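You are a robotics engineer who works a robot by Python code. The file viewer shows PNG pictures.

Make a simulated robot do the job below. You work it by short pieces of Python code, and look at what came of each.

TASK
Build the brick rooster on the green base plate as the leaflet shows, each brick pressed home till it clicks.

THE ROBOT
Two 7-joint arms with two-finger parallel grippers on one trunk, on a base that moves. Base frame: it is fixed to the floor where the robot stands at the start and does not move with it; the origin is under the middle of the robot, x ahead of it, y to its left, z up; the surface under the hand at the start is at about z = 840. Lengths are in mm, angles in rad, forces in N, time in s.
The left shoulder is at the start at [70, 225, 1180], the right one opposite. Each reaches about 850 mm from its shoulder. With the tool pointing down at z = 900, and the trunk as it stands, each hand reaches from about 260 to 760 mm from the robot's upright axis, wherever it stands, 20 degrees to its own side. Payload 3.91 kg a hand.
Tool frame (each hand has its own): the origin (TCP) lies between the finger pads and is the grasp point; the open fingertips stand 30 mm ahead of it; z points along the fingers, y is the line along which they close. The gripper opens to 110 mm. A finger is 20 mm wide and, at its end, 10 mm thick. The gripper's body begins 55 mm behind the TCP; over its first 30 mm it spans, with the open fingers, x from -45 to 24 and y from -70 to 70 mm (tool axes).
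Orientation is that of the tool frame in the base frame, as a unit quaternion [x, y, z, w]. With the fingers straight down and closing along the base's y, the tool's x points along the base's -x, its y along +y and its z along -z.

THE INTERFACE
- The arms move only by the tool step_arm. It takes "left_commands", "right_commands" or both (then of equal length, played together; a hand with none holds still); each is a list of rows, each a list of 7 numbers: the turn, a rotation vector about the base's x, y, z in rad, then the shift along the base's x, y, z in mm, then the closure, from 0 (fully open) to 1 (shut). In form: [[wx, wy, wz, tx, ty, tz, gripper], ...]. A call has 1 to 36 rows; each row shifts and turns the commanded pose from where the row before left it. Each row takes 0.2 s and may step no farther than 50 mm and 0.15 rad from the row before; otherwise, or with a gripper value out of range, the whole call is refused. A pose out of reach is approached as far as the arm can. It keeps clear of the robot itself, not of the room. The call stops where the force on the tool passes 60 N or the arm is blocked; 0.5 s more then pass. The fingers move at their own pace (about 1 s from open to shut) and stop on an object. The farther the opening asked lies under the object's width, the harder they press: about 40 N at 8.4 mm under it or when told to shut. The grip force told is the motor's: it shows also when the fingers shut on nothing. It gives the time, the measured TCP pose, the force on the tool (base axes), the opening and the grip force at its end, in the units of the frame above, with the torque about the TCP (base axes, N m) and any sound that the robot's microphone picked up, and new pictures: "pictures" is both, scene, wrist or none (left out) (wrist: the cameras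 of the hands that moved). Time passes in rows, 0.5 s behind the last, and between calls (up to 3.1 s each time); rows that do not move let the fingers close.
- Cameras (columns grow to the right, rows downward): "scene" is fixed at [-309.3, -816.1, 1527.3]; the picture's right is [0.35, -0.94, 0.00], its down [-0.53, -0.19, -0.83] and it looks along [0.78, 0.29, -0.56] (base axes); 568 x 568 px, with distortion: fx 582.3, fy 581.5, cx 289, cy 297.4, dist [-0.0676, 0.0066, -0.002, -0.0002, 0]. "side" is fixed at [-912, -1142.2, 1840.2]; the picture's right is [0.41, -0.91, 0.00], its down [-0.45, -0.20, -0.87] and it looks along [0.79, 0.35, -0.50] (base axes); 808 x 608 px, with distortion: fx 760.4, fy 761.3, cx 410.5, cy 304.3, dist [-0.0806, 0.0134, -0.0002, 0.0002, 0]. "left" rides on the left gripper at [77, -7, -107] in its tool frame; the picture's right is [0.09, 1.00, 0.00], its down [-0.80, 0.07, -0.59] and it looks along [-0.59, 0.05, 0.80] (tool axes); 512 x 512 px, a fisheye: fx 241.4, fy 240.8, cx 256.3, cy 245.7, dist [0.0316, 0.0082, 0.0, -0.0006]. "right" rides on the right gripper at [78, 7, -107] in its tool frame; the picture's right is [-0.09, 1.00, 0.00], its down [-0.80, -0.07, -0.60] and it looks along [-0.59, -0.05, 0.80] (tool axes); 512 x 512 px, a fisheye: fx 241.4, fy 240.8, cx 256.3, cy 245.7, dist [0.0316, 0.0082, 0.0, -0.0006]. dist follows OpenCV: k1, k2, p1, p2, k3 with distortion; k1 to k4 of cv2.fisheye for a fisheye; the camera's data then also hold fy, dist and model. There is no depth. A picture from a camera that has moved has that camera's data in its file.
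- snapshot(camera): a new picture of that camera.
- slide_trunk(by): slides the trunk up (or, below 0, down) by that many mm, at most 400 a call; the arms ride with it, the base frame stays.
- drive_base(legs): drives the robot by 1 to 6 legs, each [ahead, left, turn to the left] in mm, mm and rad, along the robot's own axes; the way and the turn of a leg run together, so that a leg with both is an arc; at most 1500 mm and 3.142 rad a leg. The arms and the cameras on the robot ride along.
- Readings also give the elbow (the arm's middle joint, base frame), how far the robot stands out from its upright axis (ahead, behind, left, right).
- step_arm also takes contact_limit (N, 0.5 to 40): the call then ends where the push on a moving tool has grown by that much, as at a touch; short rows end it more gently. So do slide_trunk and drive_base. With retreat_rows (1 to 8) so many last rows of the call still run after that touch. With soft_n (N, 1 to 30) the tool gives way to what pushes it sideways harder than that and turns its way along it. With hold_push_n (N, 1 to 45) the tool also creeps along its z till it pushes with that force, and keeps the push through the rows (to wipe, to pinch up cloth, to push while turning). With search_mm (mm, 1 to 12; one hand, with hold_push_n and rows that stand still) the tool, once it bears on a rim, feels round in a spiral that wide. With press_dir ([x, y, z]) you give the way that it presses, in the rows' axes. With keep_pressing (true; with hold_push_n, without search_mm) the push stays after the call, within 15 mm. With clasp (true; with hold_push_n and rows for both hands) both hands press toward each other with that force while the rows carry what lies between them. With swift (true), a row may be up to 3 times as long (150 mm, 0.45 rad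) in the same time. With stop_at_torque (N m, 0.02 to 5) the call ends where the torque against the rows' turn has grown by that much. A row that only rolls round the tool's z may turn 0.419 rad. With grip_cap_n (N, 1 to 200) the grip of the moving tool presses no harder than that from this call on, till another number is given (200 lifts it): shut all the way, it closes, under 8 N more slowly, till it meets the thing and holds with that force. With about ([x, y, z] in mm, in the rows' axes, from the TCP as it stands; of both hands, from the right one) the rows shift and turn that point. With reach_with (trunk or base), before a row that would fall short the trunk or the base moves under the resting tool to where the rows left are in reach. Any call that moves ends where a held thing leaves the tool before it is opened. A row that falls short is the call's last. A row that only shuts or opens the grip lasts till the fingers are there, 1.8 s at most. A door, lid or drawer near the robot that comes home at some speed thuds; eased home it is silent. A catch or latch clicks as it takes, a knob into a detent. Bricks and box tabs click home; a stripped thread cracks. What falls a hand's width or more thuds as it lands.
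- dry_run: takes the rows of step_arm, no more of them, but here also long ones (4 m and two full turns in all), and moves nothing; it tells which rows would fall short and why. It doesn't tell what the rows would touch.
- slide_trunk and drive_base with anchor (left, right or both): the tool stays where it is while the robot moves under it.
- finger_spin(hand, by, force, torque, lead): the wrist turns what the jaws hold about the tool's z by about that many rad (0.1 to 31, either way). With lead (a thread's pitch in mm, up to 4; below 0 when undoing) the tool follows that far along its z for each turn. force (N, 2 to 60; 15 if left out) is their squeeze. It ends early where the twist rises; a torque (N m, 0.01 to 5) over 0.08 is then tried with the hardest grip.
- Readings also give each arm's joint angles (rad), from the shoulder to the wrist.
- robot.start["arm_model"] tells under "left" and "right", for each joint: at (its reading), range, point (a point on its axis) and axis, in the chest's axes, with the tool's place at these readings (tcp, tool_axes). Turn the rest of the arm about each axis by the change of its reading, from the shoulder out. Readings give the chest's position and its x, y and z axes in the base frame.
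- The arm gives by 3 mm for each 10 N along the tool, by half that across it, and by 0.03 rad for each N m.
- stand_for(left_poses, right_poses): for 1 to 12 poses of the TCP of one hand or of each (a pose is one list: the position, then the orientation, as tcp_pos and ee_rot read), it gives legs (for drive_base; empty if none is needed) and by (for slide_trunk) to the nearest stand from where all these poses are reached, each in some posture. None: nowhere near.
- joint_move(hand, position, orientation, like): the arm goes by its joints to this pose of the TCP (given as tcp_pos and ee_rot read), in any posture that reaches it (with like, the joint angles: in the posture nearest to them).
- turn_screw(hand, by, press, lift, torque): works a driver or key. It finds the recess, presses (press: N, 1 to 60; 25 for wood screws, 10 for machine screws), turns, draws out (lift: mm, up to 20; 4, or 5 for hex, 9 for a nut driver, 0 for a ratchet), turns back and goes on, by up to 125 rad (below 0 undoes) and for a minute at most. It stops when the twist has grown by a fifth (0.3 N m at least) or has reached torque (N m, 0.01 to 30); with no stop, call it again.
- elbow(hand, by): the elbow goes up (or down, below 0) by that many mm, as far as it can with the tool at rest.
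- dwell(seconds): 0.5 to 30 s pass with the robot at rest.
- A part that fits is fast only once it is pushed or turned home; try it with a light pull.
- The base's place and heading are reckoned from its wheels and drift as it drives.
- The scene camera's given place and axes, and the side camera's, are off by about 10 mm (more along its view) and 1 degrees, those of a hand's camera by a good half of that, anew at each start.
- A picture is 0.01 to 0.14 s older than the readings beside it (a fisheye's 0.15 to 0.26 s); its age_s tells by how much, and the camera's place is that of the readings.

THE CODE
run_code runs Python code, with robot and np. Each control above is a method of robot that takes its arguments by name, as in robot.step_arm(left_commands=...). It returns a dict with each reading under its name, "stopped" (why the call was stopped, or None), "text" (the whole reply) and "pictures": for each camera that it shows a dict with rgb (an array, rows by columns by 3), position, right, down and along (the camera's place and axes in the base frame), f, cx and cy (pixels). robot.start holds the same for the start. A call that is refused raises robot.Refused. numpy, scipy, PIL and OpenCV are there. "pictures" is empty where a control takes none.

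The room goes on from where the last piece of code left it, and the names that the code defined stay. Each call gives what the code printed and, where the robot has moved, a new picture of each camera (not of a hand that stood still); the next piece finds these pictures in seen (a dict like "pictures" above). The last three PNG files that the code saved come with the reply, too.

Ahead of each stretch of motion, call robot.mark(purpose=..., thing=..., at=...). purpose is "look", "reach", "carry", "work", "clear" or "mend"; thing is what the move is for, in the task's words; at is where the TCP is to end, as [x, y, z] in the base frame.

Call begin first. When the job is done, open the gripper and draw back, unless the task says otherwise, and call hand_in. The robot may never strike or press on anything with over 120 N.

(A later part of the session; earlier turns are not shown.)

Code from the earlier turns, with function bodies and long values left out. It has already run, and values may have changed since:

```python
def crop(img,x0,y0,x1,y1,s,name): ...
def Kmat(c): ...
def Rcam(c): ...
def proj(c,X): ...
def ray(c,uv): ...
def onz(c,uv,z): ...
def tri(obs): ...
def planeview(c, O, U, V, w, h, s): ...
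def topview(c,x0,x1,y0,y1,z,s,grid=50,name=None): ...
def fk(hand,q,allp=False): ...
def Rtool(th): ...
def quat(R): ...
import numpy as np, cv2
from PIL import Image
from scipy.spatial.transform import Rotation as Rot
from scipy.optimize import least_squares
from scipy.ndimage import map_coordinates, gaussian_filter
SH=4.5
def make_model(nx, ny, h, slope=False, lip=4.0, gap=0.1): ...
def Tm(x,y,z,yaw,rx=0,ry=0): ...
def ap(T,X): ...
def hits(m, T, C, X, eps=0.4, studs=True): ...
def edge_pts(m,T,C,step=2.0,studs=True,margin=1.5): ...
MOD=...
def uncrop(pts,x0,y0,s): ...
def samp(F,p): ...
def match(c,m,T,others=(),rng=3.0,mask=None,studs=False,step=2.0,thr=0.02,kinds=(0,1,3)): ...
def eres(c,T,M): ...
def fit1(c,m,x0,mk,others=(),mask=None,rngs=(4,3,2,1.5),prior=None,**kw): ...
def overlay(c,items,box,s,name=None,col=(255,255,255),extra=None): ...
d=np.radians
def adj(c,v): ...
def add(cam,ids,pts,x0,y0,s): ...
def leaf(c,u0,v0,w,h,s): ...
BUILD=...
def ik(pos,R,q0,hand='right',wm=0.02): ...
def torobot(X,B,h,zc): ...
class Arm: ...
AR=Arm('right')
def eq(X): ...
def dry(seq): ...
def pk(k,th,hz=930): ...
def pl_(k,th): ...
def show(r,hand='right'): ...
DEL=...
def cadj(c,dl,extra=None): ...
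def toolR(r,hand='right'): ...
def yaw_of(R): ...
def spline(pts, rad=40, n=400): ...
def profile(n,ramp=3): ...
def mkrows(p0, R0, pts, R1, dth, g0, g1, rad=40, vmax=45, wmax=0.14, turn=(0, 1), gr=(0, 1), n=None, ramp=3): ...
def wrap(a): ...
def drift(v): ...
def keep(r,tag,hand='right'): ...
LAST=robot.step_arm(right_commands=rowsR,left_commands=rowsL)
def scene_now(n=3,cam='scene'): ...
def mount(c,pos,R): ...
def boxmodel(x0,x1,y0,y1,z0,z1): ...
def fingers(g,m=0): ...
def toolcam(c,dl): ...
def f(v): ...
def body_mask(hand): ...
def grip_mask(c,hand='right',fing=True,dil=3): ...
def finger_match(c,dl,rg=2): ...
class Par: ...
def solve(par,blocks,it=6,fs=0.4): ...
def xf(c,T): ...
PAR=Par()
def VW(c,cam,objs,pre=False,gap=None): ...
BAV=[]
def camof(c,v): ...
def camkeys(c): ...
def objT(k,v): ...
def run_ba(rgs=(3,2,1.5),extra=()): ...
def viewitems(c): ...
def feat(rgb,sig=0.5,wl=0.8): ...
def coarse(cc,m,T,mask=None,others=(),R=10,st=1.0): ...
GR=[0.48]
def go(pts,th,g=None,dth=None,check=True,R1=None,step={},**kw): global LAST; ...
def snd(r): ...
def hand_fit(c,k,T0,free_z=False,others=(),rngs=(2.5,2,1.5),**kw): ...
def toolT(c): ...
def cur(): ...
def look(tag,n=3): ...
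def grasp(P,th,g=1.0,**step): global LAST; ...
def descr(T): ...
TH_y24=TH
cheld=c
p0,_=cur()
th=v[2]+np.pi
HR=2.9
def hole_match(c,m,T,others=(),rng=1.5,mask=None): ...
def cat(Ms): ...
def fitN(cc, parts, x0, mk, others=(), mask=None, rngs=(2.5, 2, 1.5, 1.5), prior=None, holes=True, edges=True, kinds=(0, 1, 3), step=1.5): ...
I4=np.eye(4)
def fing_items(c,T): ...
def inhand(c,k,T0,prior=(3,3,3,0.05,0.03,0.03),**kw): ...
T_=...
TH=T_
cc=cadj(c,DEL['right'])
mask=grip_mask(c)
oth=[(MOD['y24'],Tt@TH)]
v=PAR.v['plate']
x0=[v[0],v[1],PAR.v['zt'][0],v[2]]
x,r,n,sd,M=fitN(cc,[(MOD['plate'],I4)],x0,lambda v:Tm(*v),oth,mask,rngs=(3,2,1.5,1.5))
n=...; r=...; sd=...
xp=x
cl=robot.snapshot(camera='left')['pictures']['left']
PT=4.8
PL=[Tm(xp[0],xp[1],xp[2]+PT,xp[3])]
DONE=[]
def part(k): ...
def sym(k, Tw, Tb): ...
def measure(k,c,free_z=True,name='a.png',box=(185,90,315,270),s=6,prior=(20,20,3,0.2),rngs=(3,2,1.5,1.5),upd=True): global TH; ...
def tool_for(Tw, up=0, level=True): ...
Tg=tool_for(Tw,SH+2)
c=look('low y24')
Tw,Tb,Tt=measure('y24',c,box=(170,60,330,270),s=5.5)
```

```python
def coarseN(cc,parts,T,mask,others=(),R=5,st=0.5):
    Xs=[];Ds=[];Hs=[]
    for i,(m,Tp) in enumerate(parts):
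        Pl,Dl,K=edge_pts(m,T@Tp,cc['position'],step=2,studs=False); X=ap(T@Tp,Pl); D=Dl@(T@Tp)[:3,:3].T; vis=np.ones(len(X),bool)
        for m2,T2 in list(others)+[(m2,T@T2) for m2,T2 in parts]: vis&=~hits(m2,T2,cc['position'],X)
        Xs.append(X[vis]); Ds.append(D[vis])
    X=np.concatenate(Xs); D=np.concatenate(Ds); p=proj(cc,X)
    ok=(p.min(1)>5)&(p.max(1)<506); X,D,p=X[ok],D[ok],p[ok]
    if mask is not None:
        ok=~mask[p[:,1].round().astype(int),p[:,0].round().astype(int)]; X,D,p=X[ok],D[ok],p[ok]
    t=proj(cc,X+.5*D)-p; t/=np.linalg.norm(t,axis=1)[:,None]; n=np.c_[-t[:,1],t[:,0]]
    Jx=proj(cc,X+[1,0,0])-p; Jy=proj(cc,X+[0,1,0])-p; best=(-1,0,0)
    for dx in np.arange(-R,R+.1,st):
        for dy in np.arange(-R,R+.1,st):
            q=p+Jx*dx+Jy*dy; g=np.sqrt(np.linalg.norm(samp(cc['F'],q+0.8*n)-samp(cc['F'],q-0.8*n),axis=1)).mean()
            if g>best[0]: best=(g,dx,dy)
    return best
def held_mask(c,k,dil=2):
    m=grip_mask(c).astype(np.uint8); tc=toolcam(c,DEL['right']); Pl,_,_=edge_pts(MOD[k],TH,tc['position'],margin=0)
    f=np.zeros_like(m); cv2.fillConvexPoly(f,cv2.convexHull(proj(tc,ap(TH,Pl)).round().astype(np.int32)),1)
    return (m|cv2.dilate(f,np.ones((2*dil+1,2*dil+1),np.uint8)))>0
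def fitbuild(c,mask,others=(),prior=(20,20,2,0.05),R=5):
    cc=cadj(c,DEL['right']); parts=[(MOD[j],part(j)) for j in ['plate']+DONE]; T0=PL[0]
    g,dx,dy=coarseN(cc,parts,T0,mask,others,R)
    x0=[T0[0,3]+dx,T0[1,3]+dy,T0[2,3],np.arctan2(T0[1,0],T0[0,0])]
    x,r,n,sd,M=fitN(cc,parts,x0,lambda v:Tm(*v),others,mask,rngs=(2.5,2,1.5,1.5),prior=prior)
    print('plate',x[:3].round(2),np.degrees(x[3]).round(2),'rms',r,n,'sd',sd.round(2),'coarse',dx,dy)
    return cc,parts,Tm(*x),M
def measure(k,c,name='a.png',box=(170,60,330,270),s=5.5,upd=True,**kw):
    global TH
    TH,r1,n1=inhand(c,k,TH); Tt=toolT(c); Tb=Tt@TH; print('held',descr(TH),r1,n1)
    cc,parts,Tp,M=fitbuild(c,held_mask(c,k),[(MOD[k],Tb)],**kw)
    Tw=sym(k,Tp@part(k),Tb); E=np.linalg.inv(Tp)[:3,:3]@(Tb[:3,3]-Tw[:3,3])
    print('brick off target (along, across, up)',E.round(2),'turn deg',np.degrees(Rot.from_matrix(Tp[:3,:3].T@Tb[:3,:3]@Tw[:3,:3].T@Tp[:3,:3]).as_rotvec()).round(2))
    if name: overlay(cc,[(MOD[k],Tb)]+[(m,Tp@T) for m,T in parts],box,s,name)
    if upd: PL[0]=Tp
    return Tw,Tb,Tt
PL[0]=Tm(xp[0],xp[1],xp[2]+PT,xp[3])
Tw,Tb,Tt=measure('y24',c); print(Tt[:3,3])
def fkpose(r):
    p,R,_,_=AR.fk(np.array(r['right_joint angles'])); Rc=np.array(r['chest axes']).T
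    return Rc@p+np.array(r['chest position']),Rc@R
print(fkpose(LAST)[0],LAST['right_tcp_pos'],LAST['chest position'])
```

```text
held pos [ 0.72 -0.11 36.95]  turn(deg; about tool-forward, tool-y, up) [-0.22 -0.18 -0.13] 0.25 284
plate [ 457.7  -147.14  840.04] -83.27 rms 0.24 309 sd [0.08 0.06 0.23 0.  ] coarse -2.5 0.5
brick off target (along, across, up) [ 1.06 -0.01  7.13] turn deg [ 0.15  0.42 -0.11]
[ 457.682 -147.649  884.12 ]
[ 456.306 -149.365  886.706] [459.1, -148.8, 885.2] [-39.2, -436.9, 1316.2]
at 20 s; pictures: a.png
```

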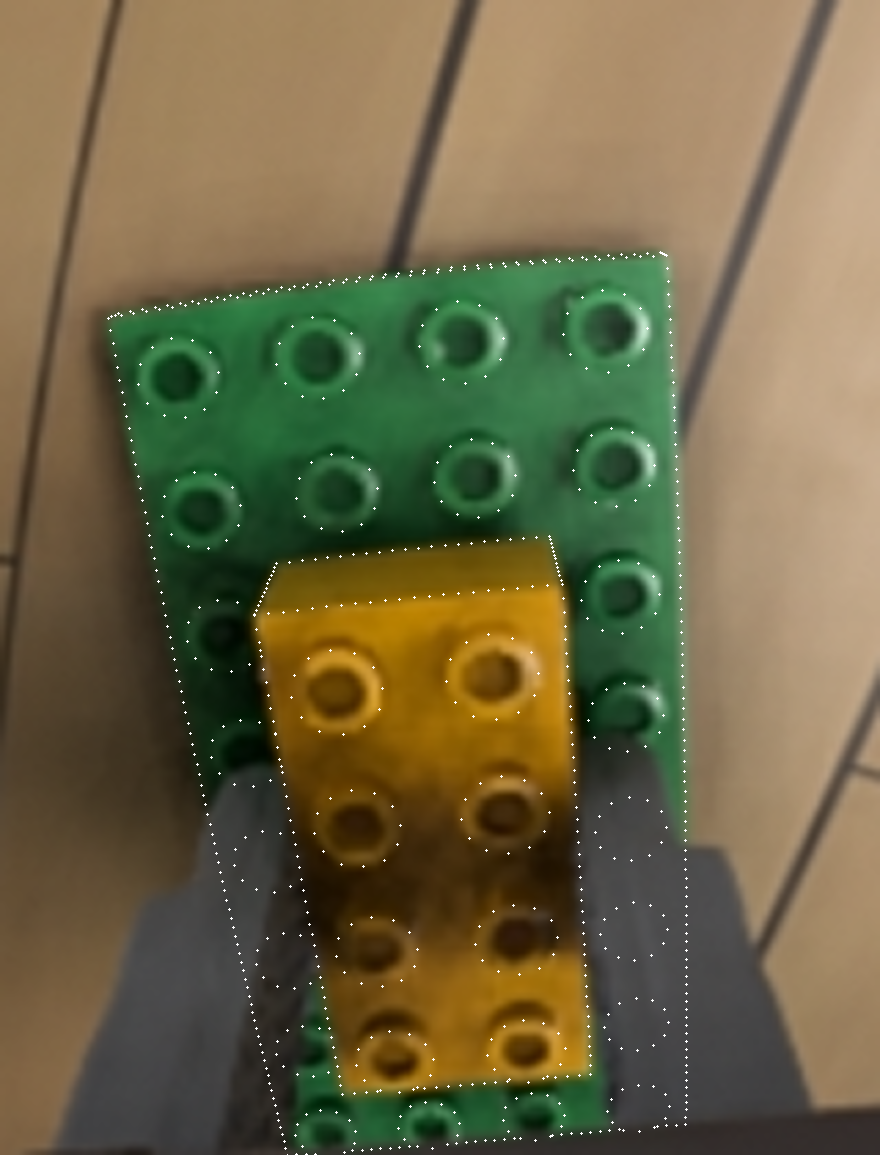

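```python
def nudge(Tw,Tb,up,tilt=False,**step):
    # relative move, from the picture alone, that puts the held brick up mm over its seat
    global LAST
    dp=Tw[:3,3]+[0,0,up]-Tb[:3,3]; w=Rot.from_matrix(Tw[:3,:3]@Tb[:3,:3].T).as_rotvec()
    if not tilt: w[:2]=0
    lever=Tb[:3,3]-cur()[0]; dp=dp-np.cross(w,lever)
    n=max(1,int(np.ceil(abs(dp[2])/5))); rows=[]
    a=np.diff(np.minimum(np.arange(n+1)/max(1,n-1),1))
    for i in range(n): rows.append([*(w*a[i]),dp[0]*a[i],dp[1]*a[i],dp[2]/n,GR[0]])
    LAST=robot.step_arm(right_commands=rows,**step); print('nudge',dp.round(2),np.degrees(w).round(2)); show(LAST); snd(LAST)
def press(F,search=2,n=3):
    global LAST
    kw=dict(search_mm=search) if search else {}
    LAST=robot.step_arm(right_commands=[[0,0,0,0,0,0,GR[0]]]*n,hold_push_n=F,**kw); show(LAST); snd(LAST)
robot.mark(purpose='work',thing='yellow 2x4 brick',at=[459,-147,878])
nudge(Tw,Tb,SH+0.7)
press(25); print(LAST['text'])
c=look('pressed y24'); Tw,Tb,Tt=measure('y24',c)
```

```text
nudge [-0.12  1.06 -1.93] [0.   0.   0.11]
t 20.9 stopped None pos [458.8, -148.0, 882.3] rot [0.748, -0.664, -0.003, -0.002] F [1.1, 0.0, 1.0] T [-0.03, -0.05, 0.03] gap 30.6 grip 39.8 q [1.365, 0.417, -1.81, 1.126, -1.192, -0.037, 1.419]
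t 37.7 stopped None pos [460.9, -144.9, 881.8] rot [0.746, -0.666, -0.003, 0.0] F [-0.7, 0.6, 5.5] T [-0.02, -0.03, 0.11] gap 30.6 grip 39.3 q [1.335, 0.415, -1.754, 1.096, -1.216, -0.066, 1.389]
    left_mean force : [-0.02, -0.02, 0.06]
    right_mean force : [0.05, -0.11, 7.86]
    the right tool went since the first touch : [1.2, 1.9, -0.6]
t: 37.7
left_tcp_pos: [197.8, -18.2, 1030.6]
left_ee_rot: [-0.395, 0.919, 0.0, -0.002]
left_ft_force: [0.4, 0.1, 0.2]
left_mean force: [-0.02, -0.02, 0.06]
left_ft_torque: [-0.01, -0.02, 0.01]
left_finger_gap: 109.9
left_grasp_force: 0.1
left_joint angles: [1.936, 0.468, -2.114, 1.784, -1.141, 0.237, 2.85]
left_elbow: [-68.4, 39.0, 1403.6]
right_tcp_pos: [460.9, -144.9, 881.8]
right_ee_rot: [0.746, -0.666, -0.003, 0.0]
right_ft_force: [-0.7, 0.6, 5.5]
right_mean force: [0.05, -0.11, 7.86]
right_ft_torque: [-0.02, -0.03, 0.11]
right_finger_gap: 30.6
right_grasp_force: 39.3
right_joint angles: [1.335, 0.415, -1.754, 1.096, -1.216, -0.066, 1.389]
right_elbow: [434.9, -415.9, 1249.1]
right joints allow a turn about the tool's z of: [1.92, -4.712]
the right tool went since the first touch: [1.2, 1.9, -0.6]
trunk travel left (down, up): [-815.0, 125.0]
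robot x, y, heading: [-41.3, -445.3, 0.816]
stands out: [620.0, 265.0, 420.0, 402.0]
chest position: [-39.7, -437.6, 1316.8]
chest axes: [[0.6872, 0.7264, -0.0044], [-0.7265, 0.6872, -0.0002], [0.0029, 0.0033, 1.0]]
held pos [ 0.67 -0.1  37.  ]  turn(deg; about tool-forward, tool-y, up) [-0.17 -0.19 -0.14] 0.25 278
plate [ 459.86 -144.9   841.92] -83.76 rms 0.23 315 sd [0.07 0.05 0.21 0.  ] coarse 2.0 2.5
brick off target (along, across, up) [-0.14 -0.01  3.25] turn deg [-0.06  0.48  0.11]
at 38 s; pictures: scene, right, side, a.png
```

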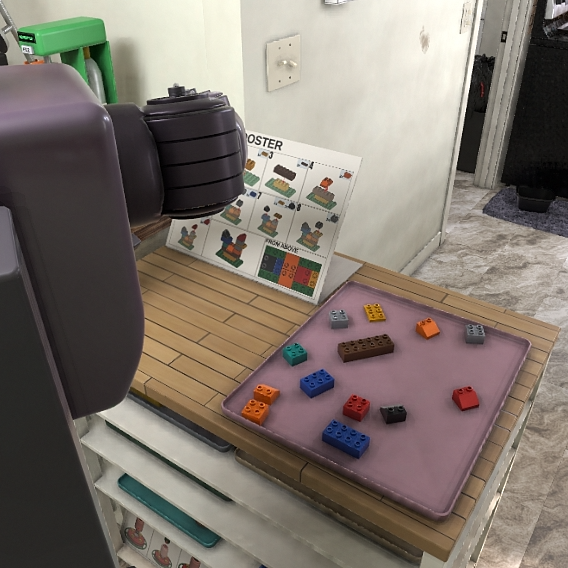

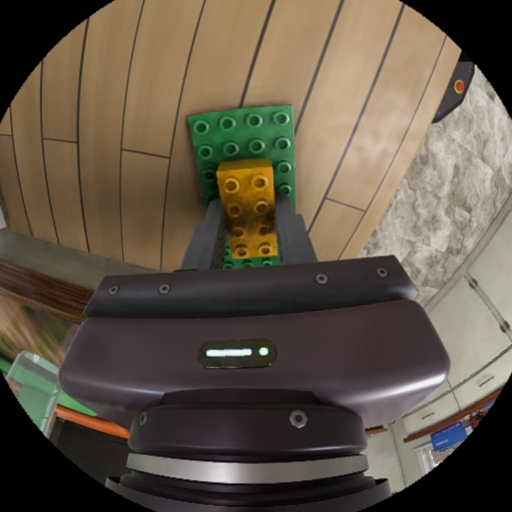

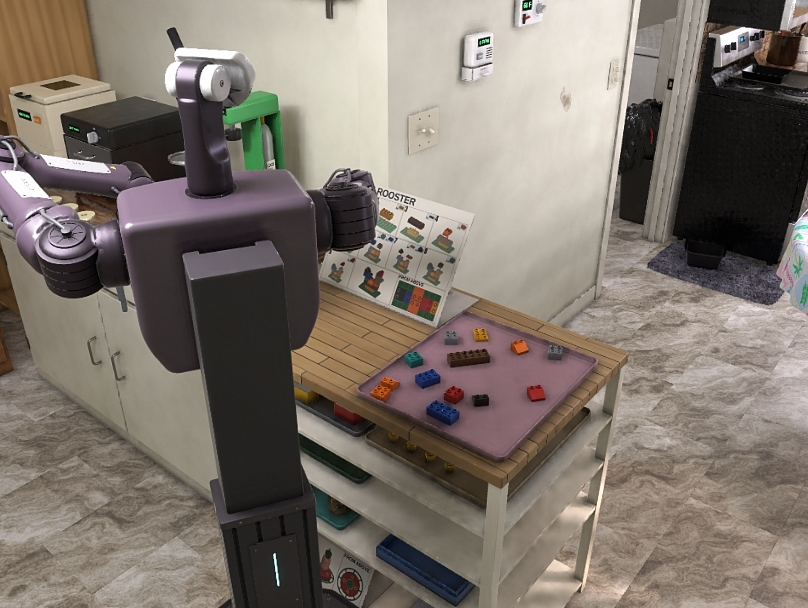

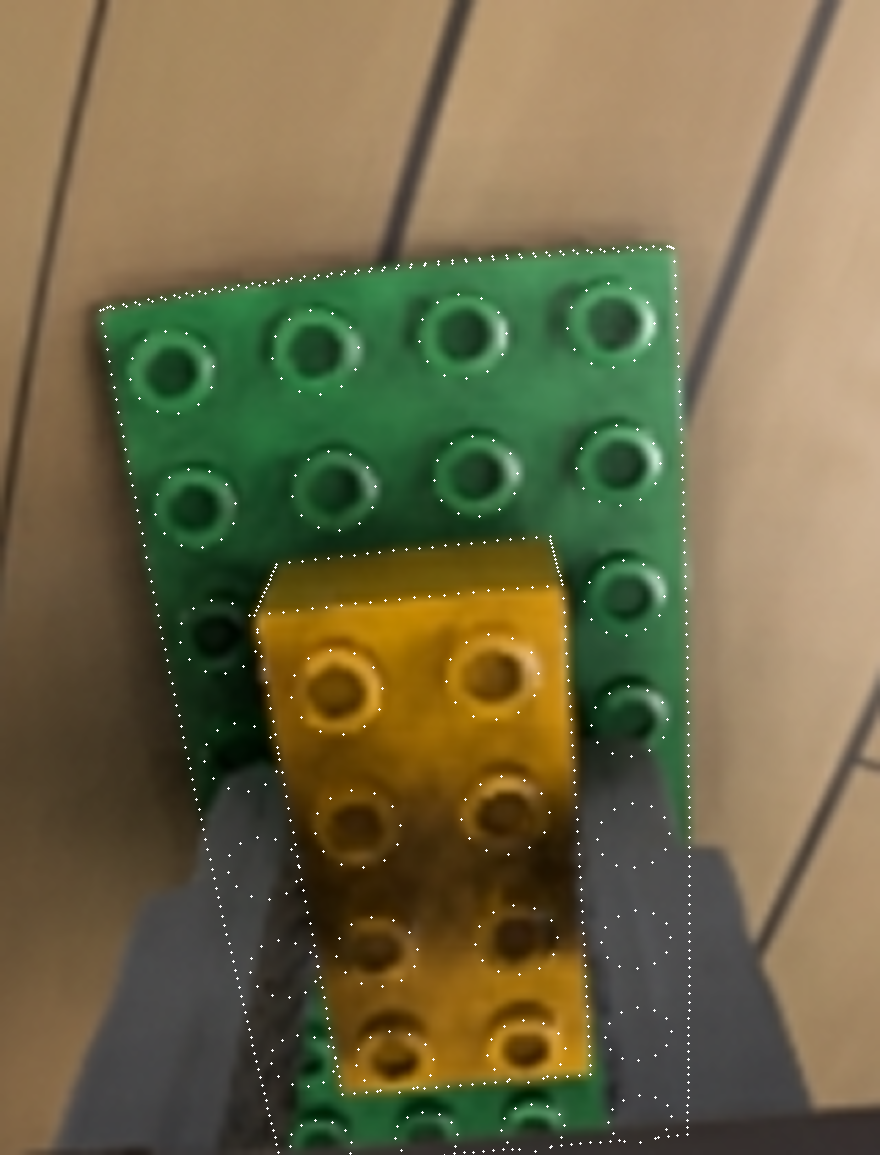

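```python
press(28,search=0,n=5)
c=look('pressed y24 2'); Tw,Tb,Tt=measure('y24',c)
```

```text
t 38.8 stopped None pos [460.0, -145.0, 880.3] rot [0.746, -0.665, -0.003, -0.003] F [-1.5, -2.4, 27.3] T [-0.14, -0.02, -0.11] gap 30.6 grip 39.8 q [1.328, 0.403, -1.756, 1.068, -1.21, -0.063, 1.374]
    left_mean force : [-0.06, -0.09, 0.01]
    right_mean force : [-1.55, -1.49, 20.99]
held pos [ 0.62 -0.13 37.07]  turn(deg; about tool-forward, tool-y, up) [-0.27 -0.25 -0.18] 0.24 273
plate [ 460.57 -145.46  842.6 ] -83.9 rms 0.24 328 sd [0.07 0.05 0.19 0.  ] coarse 0.5 -0.5
brick off target (along, across, up) [-0.21 -0.04  1.39] turn deg [0.24 0.66 0.31]
at 39 s; pictures: scene, side, a.png
```

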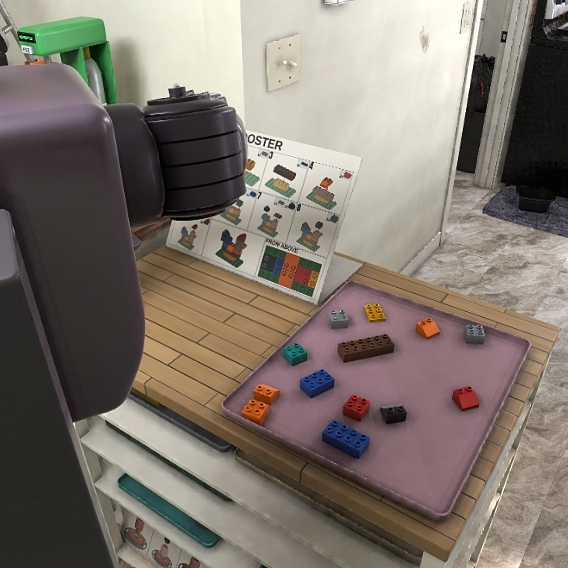

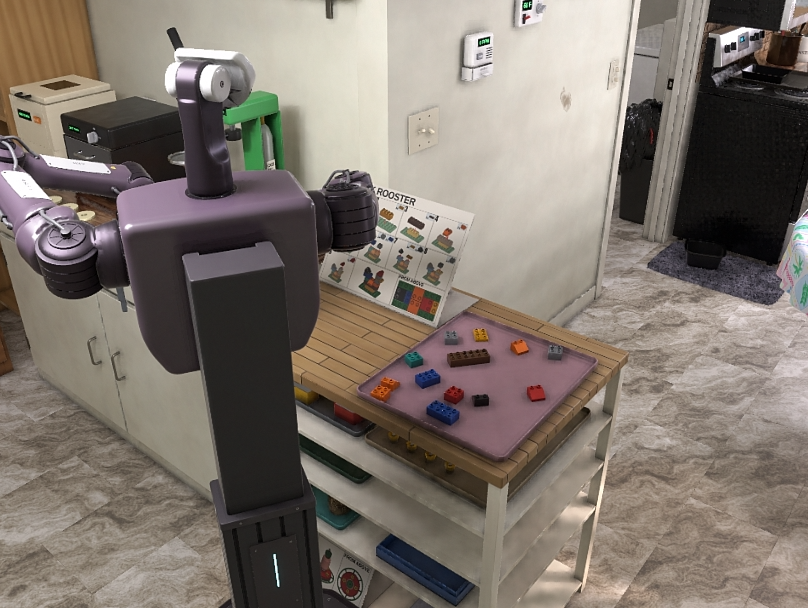

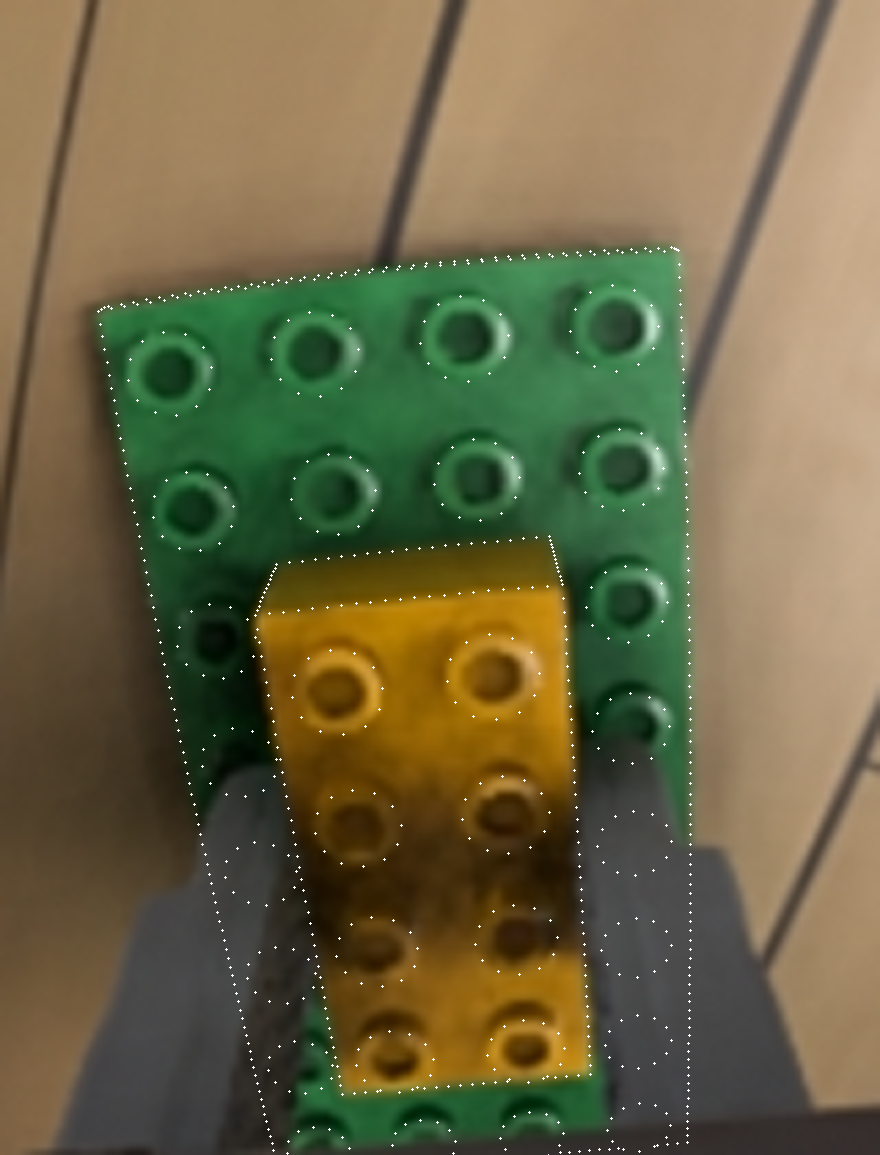

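```python
press(42,search=0,n=5); print(LAST['text'][-700:])
c=look('pressed y24 3'); Tw,Tb,Tt=measure('y24',c)
```

```text
t 40.0 stopped None pos [460.0, -145.0, 880.3] rot [0.746, -0.665, -0.003, -0.003] F [-3.2, -7.5, 42.4] T [-0.27, 0.0, -0.19] gap 30.6 grip 39.8 q [1.325, 0.391, -1.758, 1.045, -1.211, -0.056, 1.363]
    left_mean force : [0.03, -0.11, -0.1]
    right_mean force : [-2.7, -5.78, 39.91]
[-61.3, 36.6, 1406.7]
right_tcp_pos: [460.0, -145.0, 880.3]
right_ee_rot: [0.746, -0.665, -0.003, -0.003]
right_ft_force: [-3.2, -7.5, 42.4]
right_mean force: [-2.7, -5.78, 39.91]
right_ft_torque: [-0.27, 0.0, -0.19]
right_finger_gap: 30.6
right_grasp_force: 39.8
right_joint angles: [1.325, 0.391, -1.758, 1.045, -1.211, -0.056, 1.363]
right_elbow: [426.3, -411.9, 1242.8]
right joints allow a turn about the tool's z of: [1.92, -4.712]
trunk travel left (down, up): [-815.0, 125.0]
robot x, y, heading: [-41.3, -445.4, 0.816]
stands out: [620.0, 265.0, 419.0, 394.0]
chest position: [-45.6, -442.2, 1317.6]
chest axes: [[0.6876, 0.7261, 0.0013], [-0.7261, 0.6876, -0.0009], [-0.0016, -0.0003, 1.0]]
held pos [ 0.64 -0.11 37.05]  turn(deg; about tool-forward, tool-y, up) [-0.22 -0.23 -0.18] 0.25 278
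plate [ 460.54 -145.47  842.69] -83.87 rms 0.23 328 sd [0.07 0.05 0.19 0.  ] coarse 0.0 0.0
brick off target (along, across, up) [-0.19 -0.03  1.35] turn deg [0.19 0.6  0.28]
at 40 s; pictures: scene, side, a.png
```

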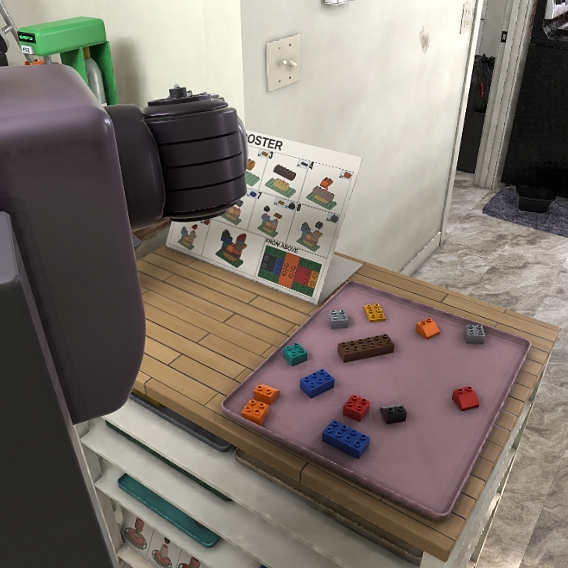

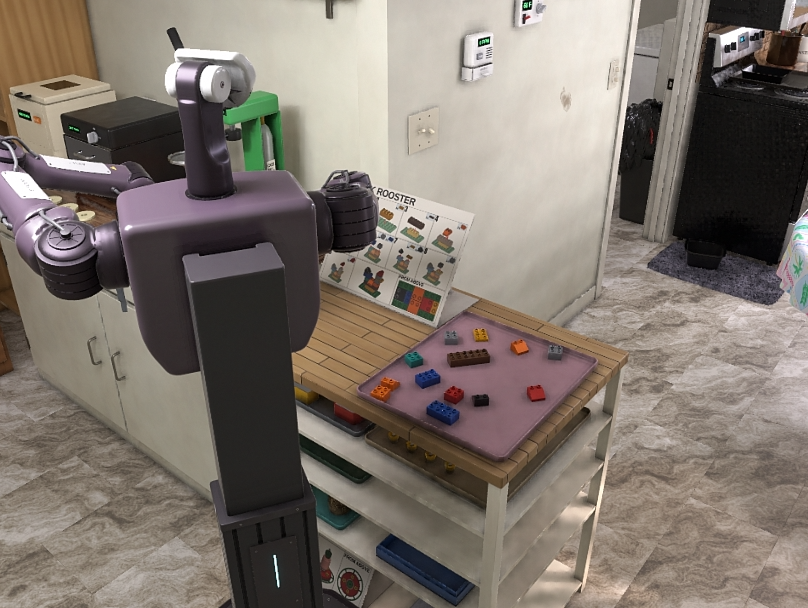

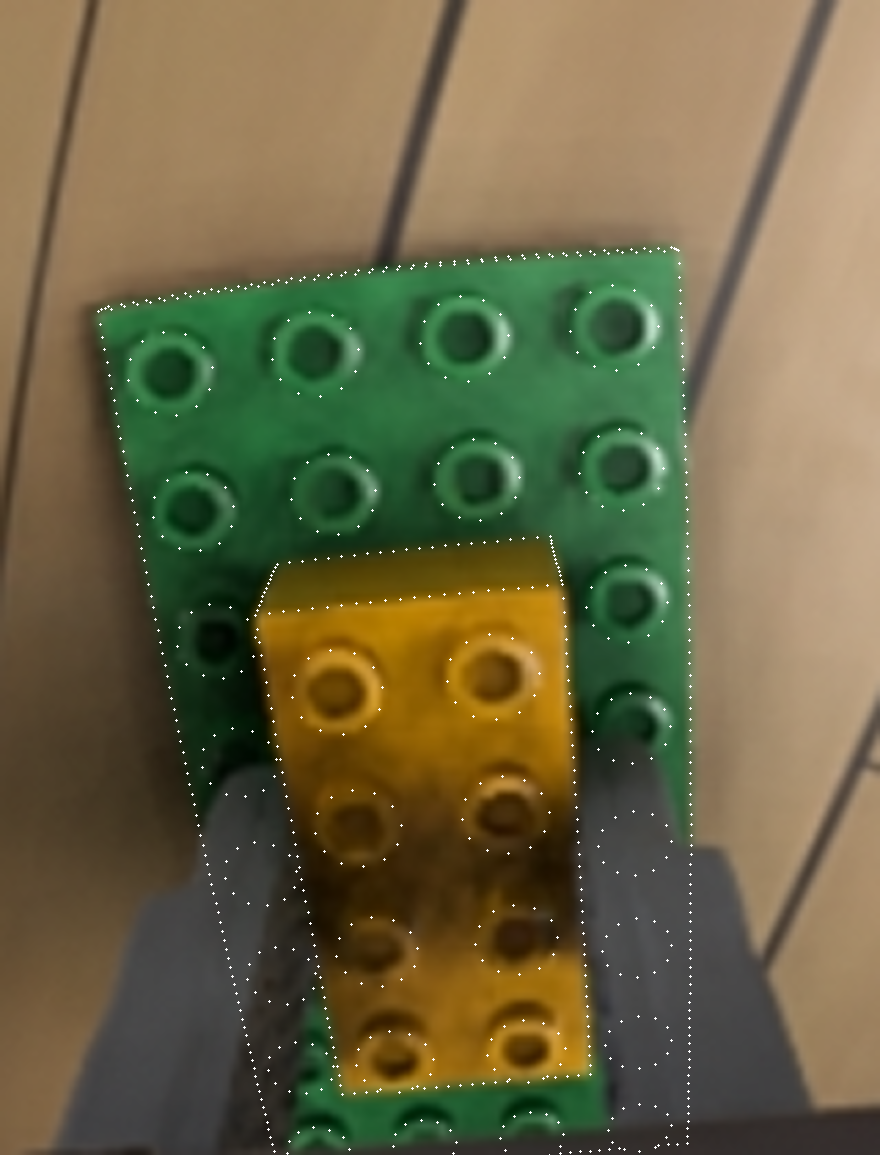

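```python
print(LAST['text'][:330]); print(list(LAST.keys()))
def leftlook(n=10):
    rs_=[robot.snapshot(camera='left') for i in range(n)]
    cl=dict(rs_[0]['pictures']['left']); cl['rgb']=np.mean([r['pictures']['left']['rgb'].astype(np.float32) for r in rs_],0).round().astype(np.uint8); cl['F']=feat(cl['rgb'])
    return cl,rs_[-1]
cl,rr=leftlook(); print(rr['text'])
im=np.rot90(cl['rgb'][155:250,30:125],1); Image.fromarray(cv2.resize(im,None,fx=11,fy=11,interpolation=cv2.INTER_CUBIC)).save('b.png')
ccl=cadj(cl,DEL['left']); Tp=PL[0]; fg=[(m,Tt) for m in fingers(31.8,1.5)]
g,dx,dy=coarseN(ccl,[(MOD['plate'],part('plate'))],Tp,None,[(MOD['y24'],Tb)]+fg,R=10,st=1)
x,r,n,sd,M=fitN(ccl,[(MOD['plate'],part('plate'))],[Tp[0,3]+dx,Tp[1,3]+dy,d(-83.8)],lambda v:Tm(v[0],v[1],Tp[2,3],v[2]),[(MOD['y24'],Tm(dx,dy,0,0)@Tb)]+fg,None,holes=False); print(x,r,n)
Tpl=Tm(x[0],x[1],Tp[2,3],x[2]); sh=Tpl@np.linalg.inv(Tp); fg=[(m,sh@Tt) for m in fingers(31.8,2)]+[(boxmodel(-11,11,-32,32,-55,4),sh@Tt)]
x,r,n,sd,M=fitN(ccl,[(MOD['y24'],I4)],[0.5],lambda v:Tpl@Tm(0,0,v[0],0),fg+[(MOD['plate'],Tpl@part('plate'))],None,holes=False,rngs=(2,1.5,1.5)); print('gap from left',x,r,n,sd)
overlay(ccl,[(MOD['y24'],Tpl),(MOD['plate'],Tpl@part('plate'))],(30,155,125,250),11,'a.png');
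crop(c['rgb'],195,130,305,220,11,'c.png')
```

```text
t: 40.0
left_tcp_pos: [194.9, -20.4, 1030.3]
left_ee_rot: [-0.395, 0.919, 0.0, 0.0]
left_ft_force: [-0.4, 0.0, -0.1]
left_mean force: [0.03, -0.11, -0.1]
left_ft_torque: [0.0, -0.01, 0.03]
left_finger_gap: 109.9
left_grasp_force: 0.0
left_joint angles: [1.93, 0.461, -2.117, 1.768, -1.138, 0.243, 2.841]
left_elbow: [-61.3, 36.6, 
['stopped', 'text', 't', 'left_tcp_pos', 'left_ee_rot', 'left_ft_force', 'left_mean force', 'left_ft_torque', 'left_finger_gap', 'left_grasp_force', 'left_joint angles', 'left_elbow', 'right_tcp_pos', 'right_ee_rot', 'right_ft_force', 'right_mean force', 'right_ft_torque', 'right_finger_gap', 'right_grasp_force', 'right_joint angles', 'right_elbow', "right joints allow a turn about the tool's z of", 'trunk travel left (down, up)', 'robot x, y, heading', 'stands out', 'chest position', 'chest axes', 'pictures']
taken
[ 460.72  -143.145   -1.456] 0.26 243
gap from left [1.535] 0.34 136 [0.256]
at 40 s; pictures: b.png, a.png, c.png
```

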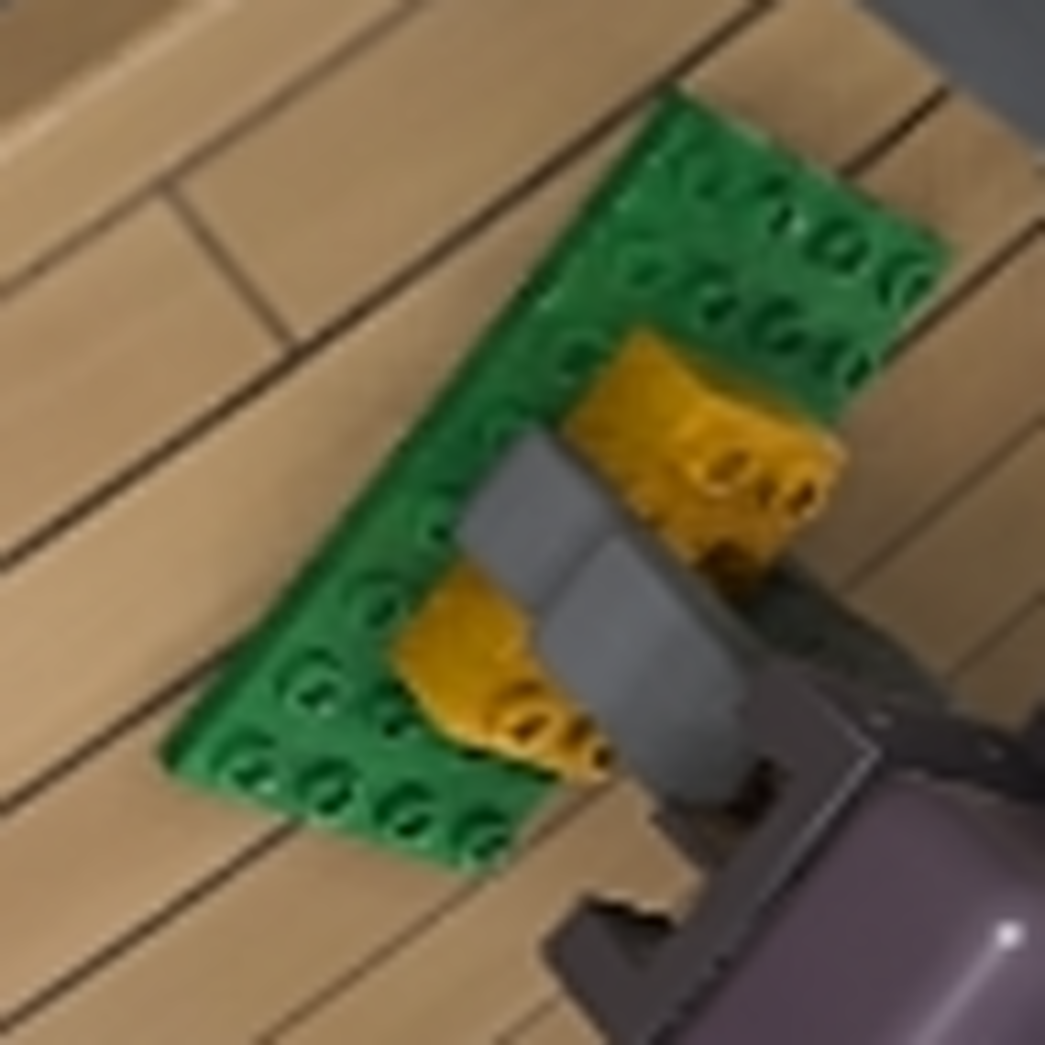

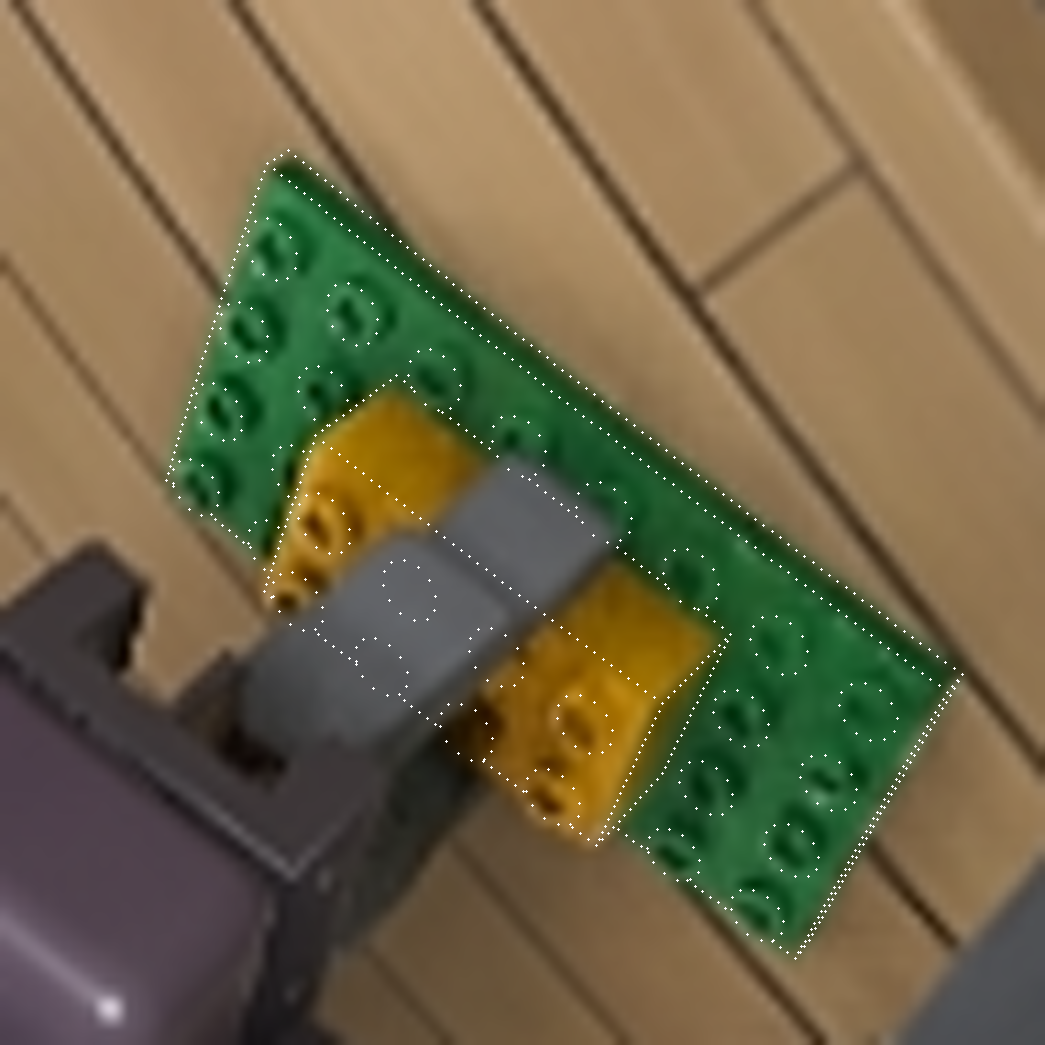

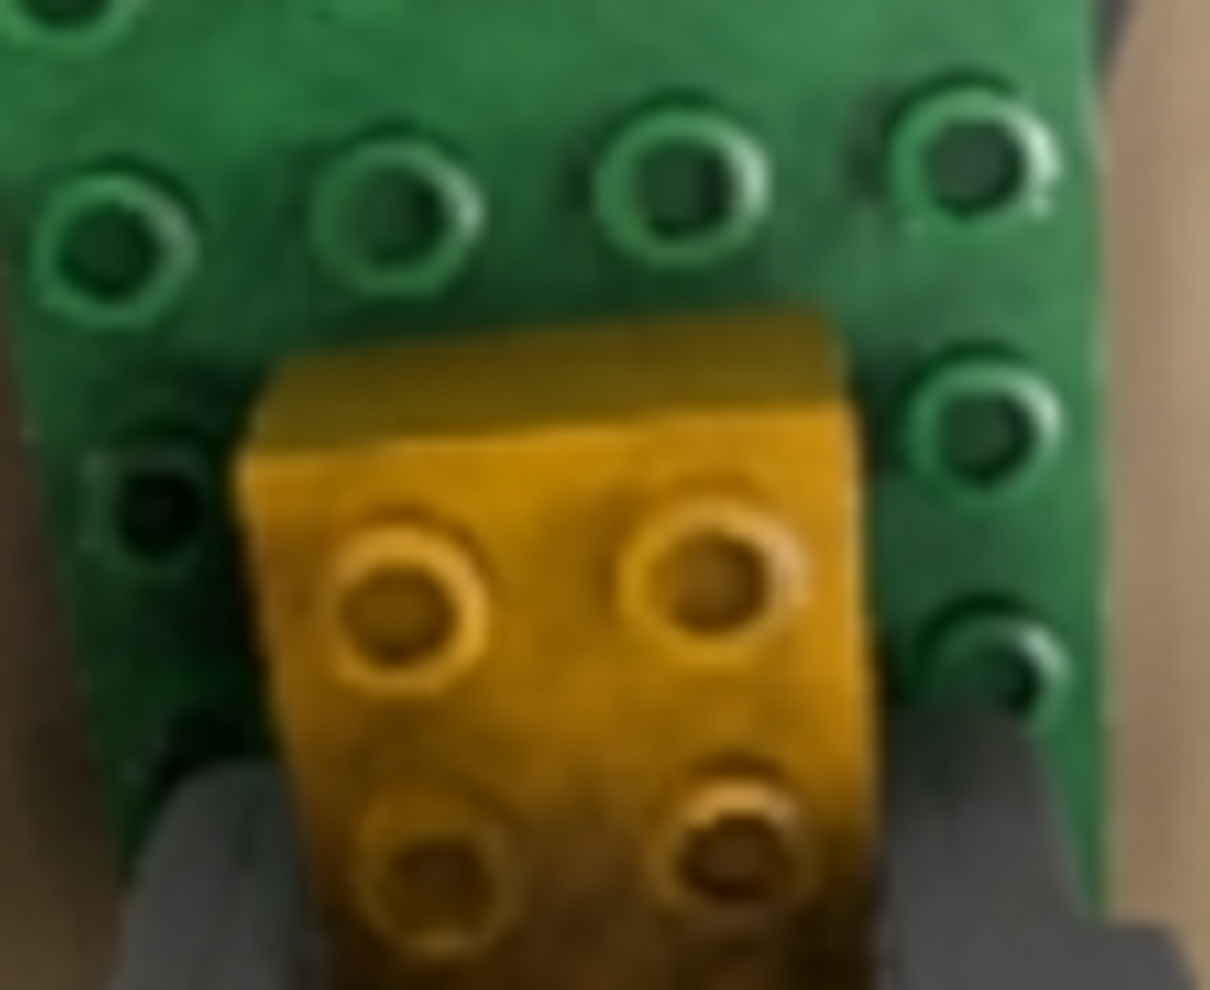

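```python
def rows_(rows,**kw):
    global LAST
    LAST=robot.step_arm(right_commands=[list(map(float,r)) for r in rows],**kw); GR[0]=rows[-1][6]; show(LAST); snd(LAST); return LAST
rows_([[0,0,0,-0.3,-0.7,-1.3,1]]*3+[[0,0,0,0,0,0,1]]*2); print(LAST['text'][-400:])
c=look('pressed y24 4'); Tw,Tb,Tt=measure('y24',c)
```

```text
t 41.1 stopped None pos [460.0, -145.0, 880.3] rot [0.747, -0.665, -0.001, -0.002] F [-1.5, -4.9, 49.6] T [-0.45, 0.1, -0.11] gap 30.6 grip 39.8 q [1.325, 0.391, -1.756, 1.044, -1.211, -0.056, 1.361]
    left_mean force : [-0.13, -0.12, 0.11]
    right_mean force : [-1.14, -5.48, 50.05]
1.756, 1.044, -1.211, -0.056, 1.361]
right_elbow: [426.3, -411.9, 1242.8]
right joints allow a turn about the tool's z of: [1.92, -4.712]
trunk travel left (down, up): [-815.0, 125.0]
robot x, y, heading: [-41.3, -445.3, 0.816]
stands out: [620.0, 265.0, 419.0, 394.0]
chest position: [-45.9, -442.3, 1317.6]
chest axes: [[0.6874, 0.7262, 0.0017], [-0.7262, 0.6874, -0.0011], [-0.0019, -0.0005, 1.0]]
held pos [ 0.64 -0.11 37.05]  turn(deg; about tool-forward, tool-y, up) [-0.2  -0.22 -0.18] 0.25 272
plate [ 460.59 -145.39  842.63] -83.87 rms 0.24 326 sd [0.07 0.05 0.19 0.  ] coarse 0.0 0.0
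brick off target (along, across, up) [-0.18 -0.04  1.4 ] turn deg [0.19 0.57 0.28]
at 41 s; pictures: scene, side, a.png
```

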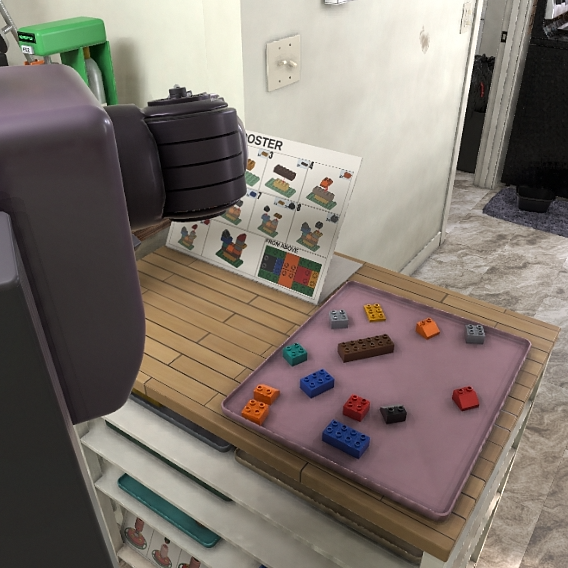

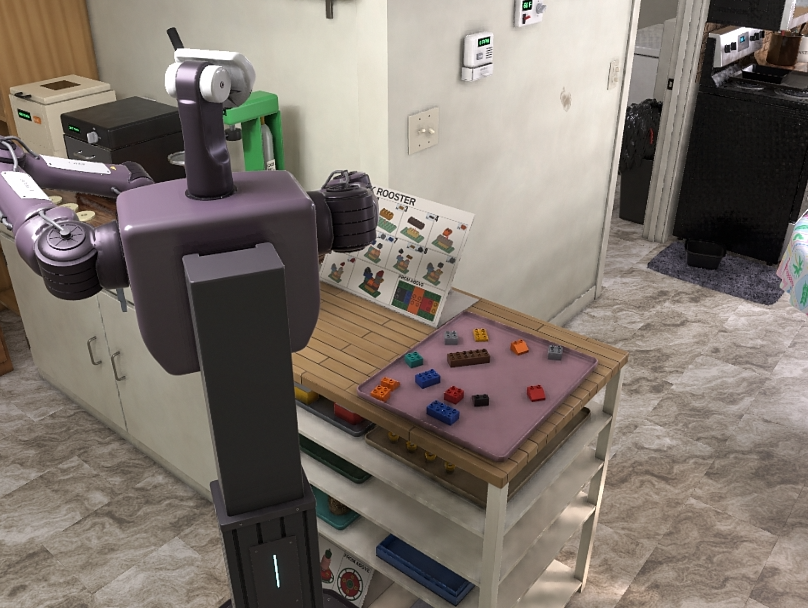

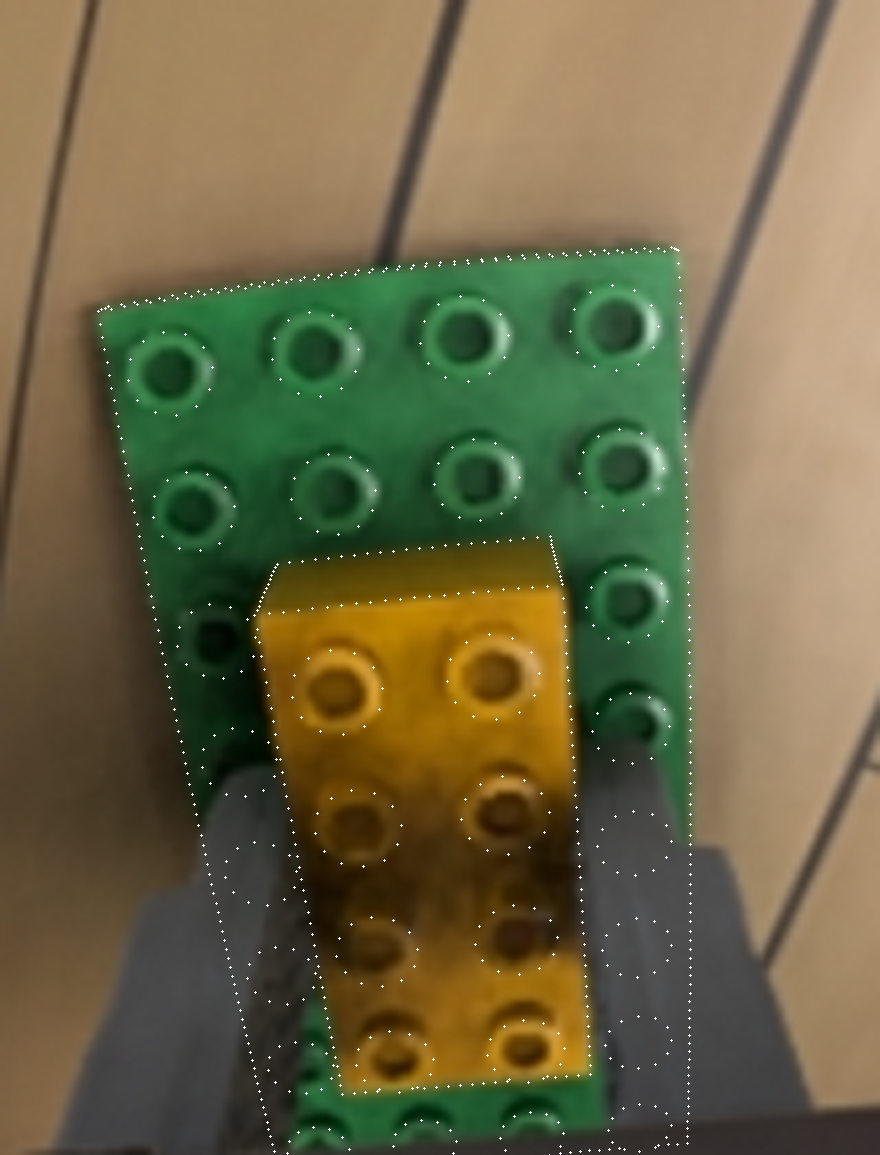

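```python
def dims_P(k,M,dv):
    # dv: dh brick, side inset, d stud height, d plate thickness, plate inset, d hole radius
    m=MOD[k]; Pp=M['P'].copy(); thin=m['h']<10; hole=M['K']==2
    top=np.clip(Pp[:,2]/m['h'],0,1); Pp[:,2]+=top*(dv[3] if thin else dv[0])+hole*dv[2]
    a=m['nx']*8-0.1; b=m['ny']*8-0.1; ins=dv[4] if k=='plate' else dv[1]
    Pp[:,0]-=np.sign(Pp[:,0])*(np.abs(np.abs(Pp[:,0])-a)<0.01)*ins*(~hole); Pp[:,1]-=np.sign(Pp[:,1])*(np.abs(np.abs(Pp[:,1])-b)<0.01)*ins*(~hole)
    if hole.any():
        S=m['studs']; j=np.argmin(np.linalg.norm(Pp[:,None,:2]-S[None],axis=2),1); Pp[:,:2]+=(Pp[:,:2]-S[j])/HR*dv[5]*hole[:,None]
    o=dict(M); o['P']=Pp; return o
import copy
P2=copy.deepcopy(PAR); P2.add('dim',np.zeros(6),[3,0.6,2,2,0.6,1]); P2.add('bias',np.zeros(3),1)
for j in range(9):
    if BAV[j]['cam']!='scene': P2.sd[BAV[j]['id']]=np.array([1.0]*3+[0.002]*3)
def outward(cc,m,T,M):
    ctr=proj(cc,ap(T,[[0,0,m['h']/2]]))[0]; return np.sign(((M['q']-ctr)*M['n']).sum(1))*np.isin(M['K'],(0,3))
blocks=[]
for b in BAV:
    cc=camof(b,P2.v); mask=None if b['cam']=='scene' else grip_mask(b,b['cam']); bi=['right','left','scene'].index(b['cam'])
    for k in b['objs']:
        if MOD[k]['slope'] or k=='o22': continue
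        oth=[(MOD[j],objT(j,P2.v)) for j in b['objs'] if j!=k and np.linalg.norm(P2.v[j][:2]-P2.v[k][:2])<110]
        near=np.linalg.norm(cc['position']-objT(k,P2.v)[:3,3])<260
        M=cat([match(cc,MOD[k],objT(k,P2.v),oth,1.7,mask,step=2.5),hole_match(cc,MOD[k],objT(k,P2.v),oth,1.5,mask) if near else None])
        if M is None or len(M['P'])<8: continue
        ow=outward(cc,MOD[k],objT(k,P2.v),M)
        blocks.append((camkeys(b)+[k,'zt' if k.startswith('plate') else 'ztr','dim','bias'],(lambda v,b=b,k=k,M=M,ow=ow,bi=bi:eres(camof(b,v),objT(k,v),dims_P(k,M,v['dim']))+ow*M['w']*v['bias'][bi]),0.5))
P2.sd['right']=np.array([0.3]*3+[0.002]*3); P2.mu['right']=P2.v['right'].copy()
sd,cost=solve(P2,blocks,4)
for k in('dim','bias','zt','ztr','right'): print(k,P2.v[k].round(3),sd[k].round(3))
crop(BAV[8]['rgb'],105,5,185,80,13,'a.png'); crop(cheld['rgb'],60,235,140,295,13,'b.png'); crop(cheld['rgb'],365,80,440,165,12,'c.png')
```

```text
dim [-0.328 -0.155 -0.336  0.143 -0.695 -0.129] [0.175 0.052 0.151 0.198 0.109 0.035]
bias [-0.28  -0.322 -0.219] [0.039 0.072 0.046]
zt [836.871] [0.912]
ztr [842.803] [0.795]
right [ 3.332  6.803 -3.446  0.006  0.009  0.011] [0.292 0.295 0.297 0.001 0.001 0.001]
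at 41 s; pictures: a.png, b.png, c.png
```

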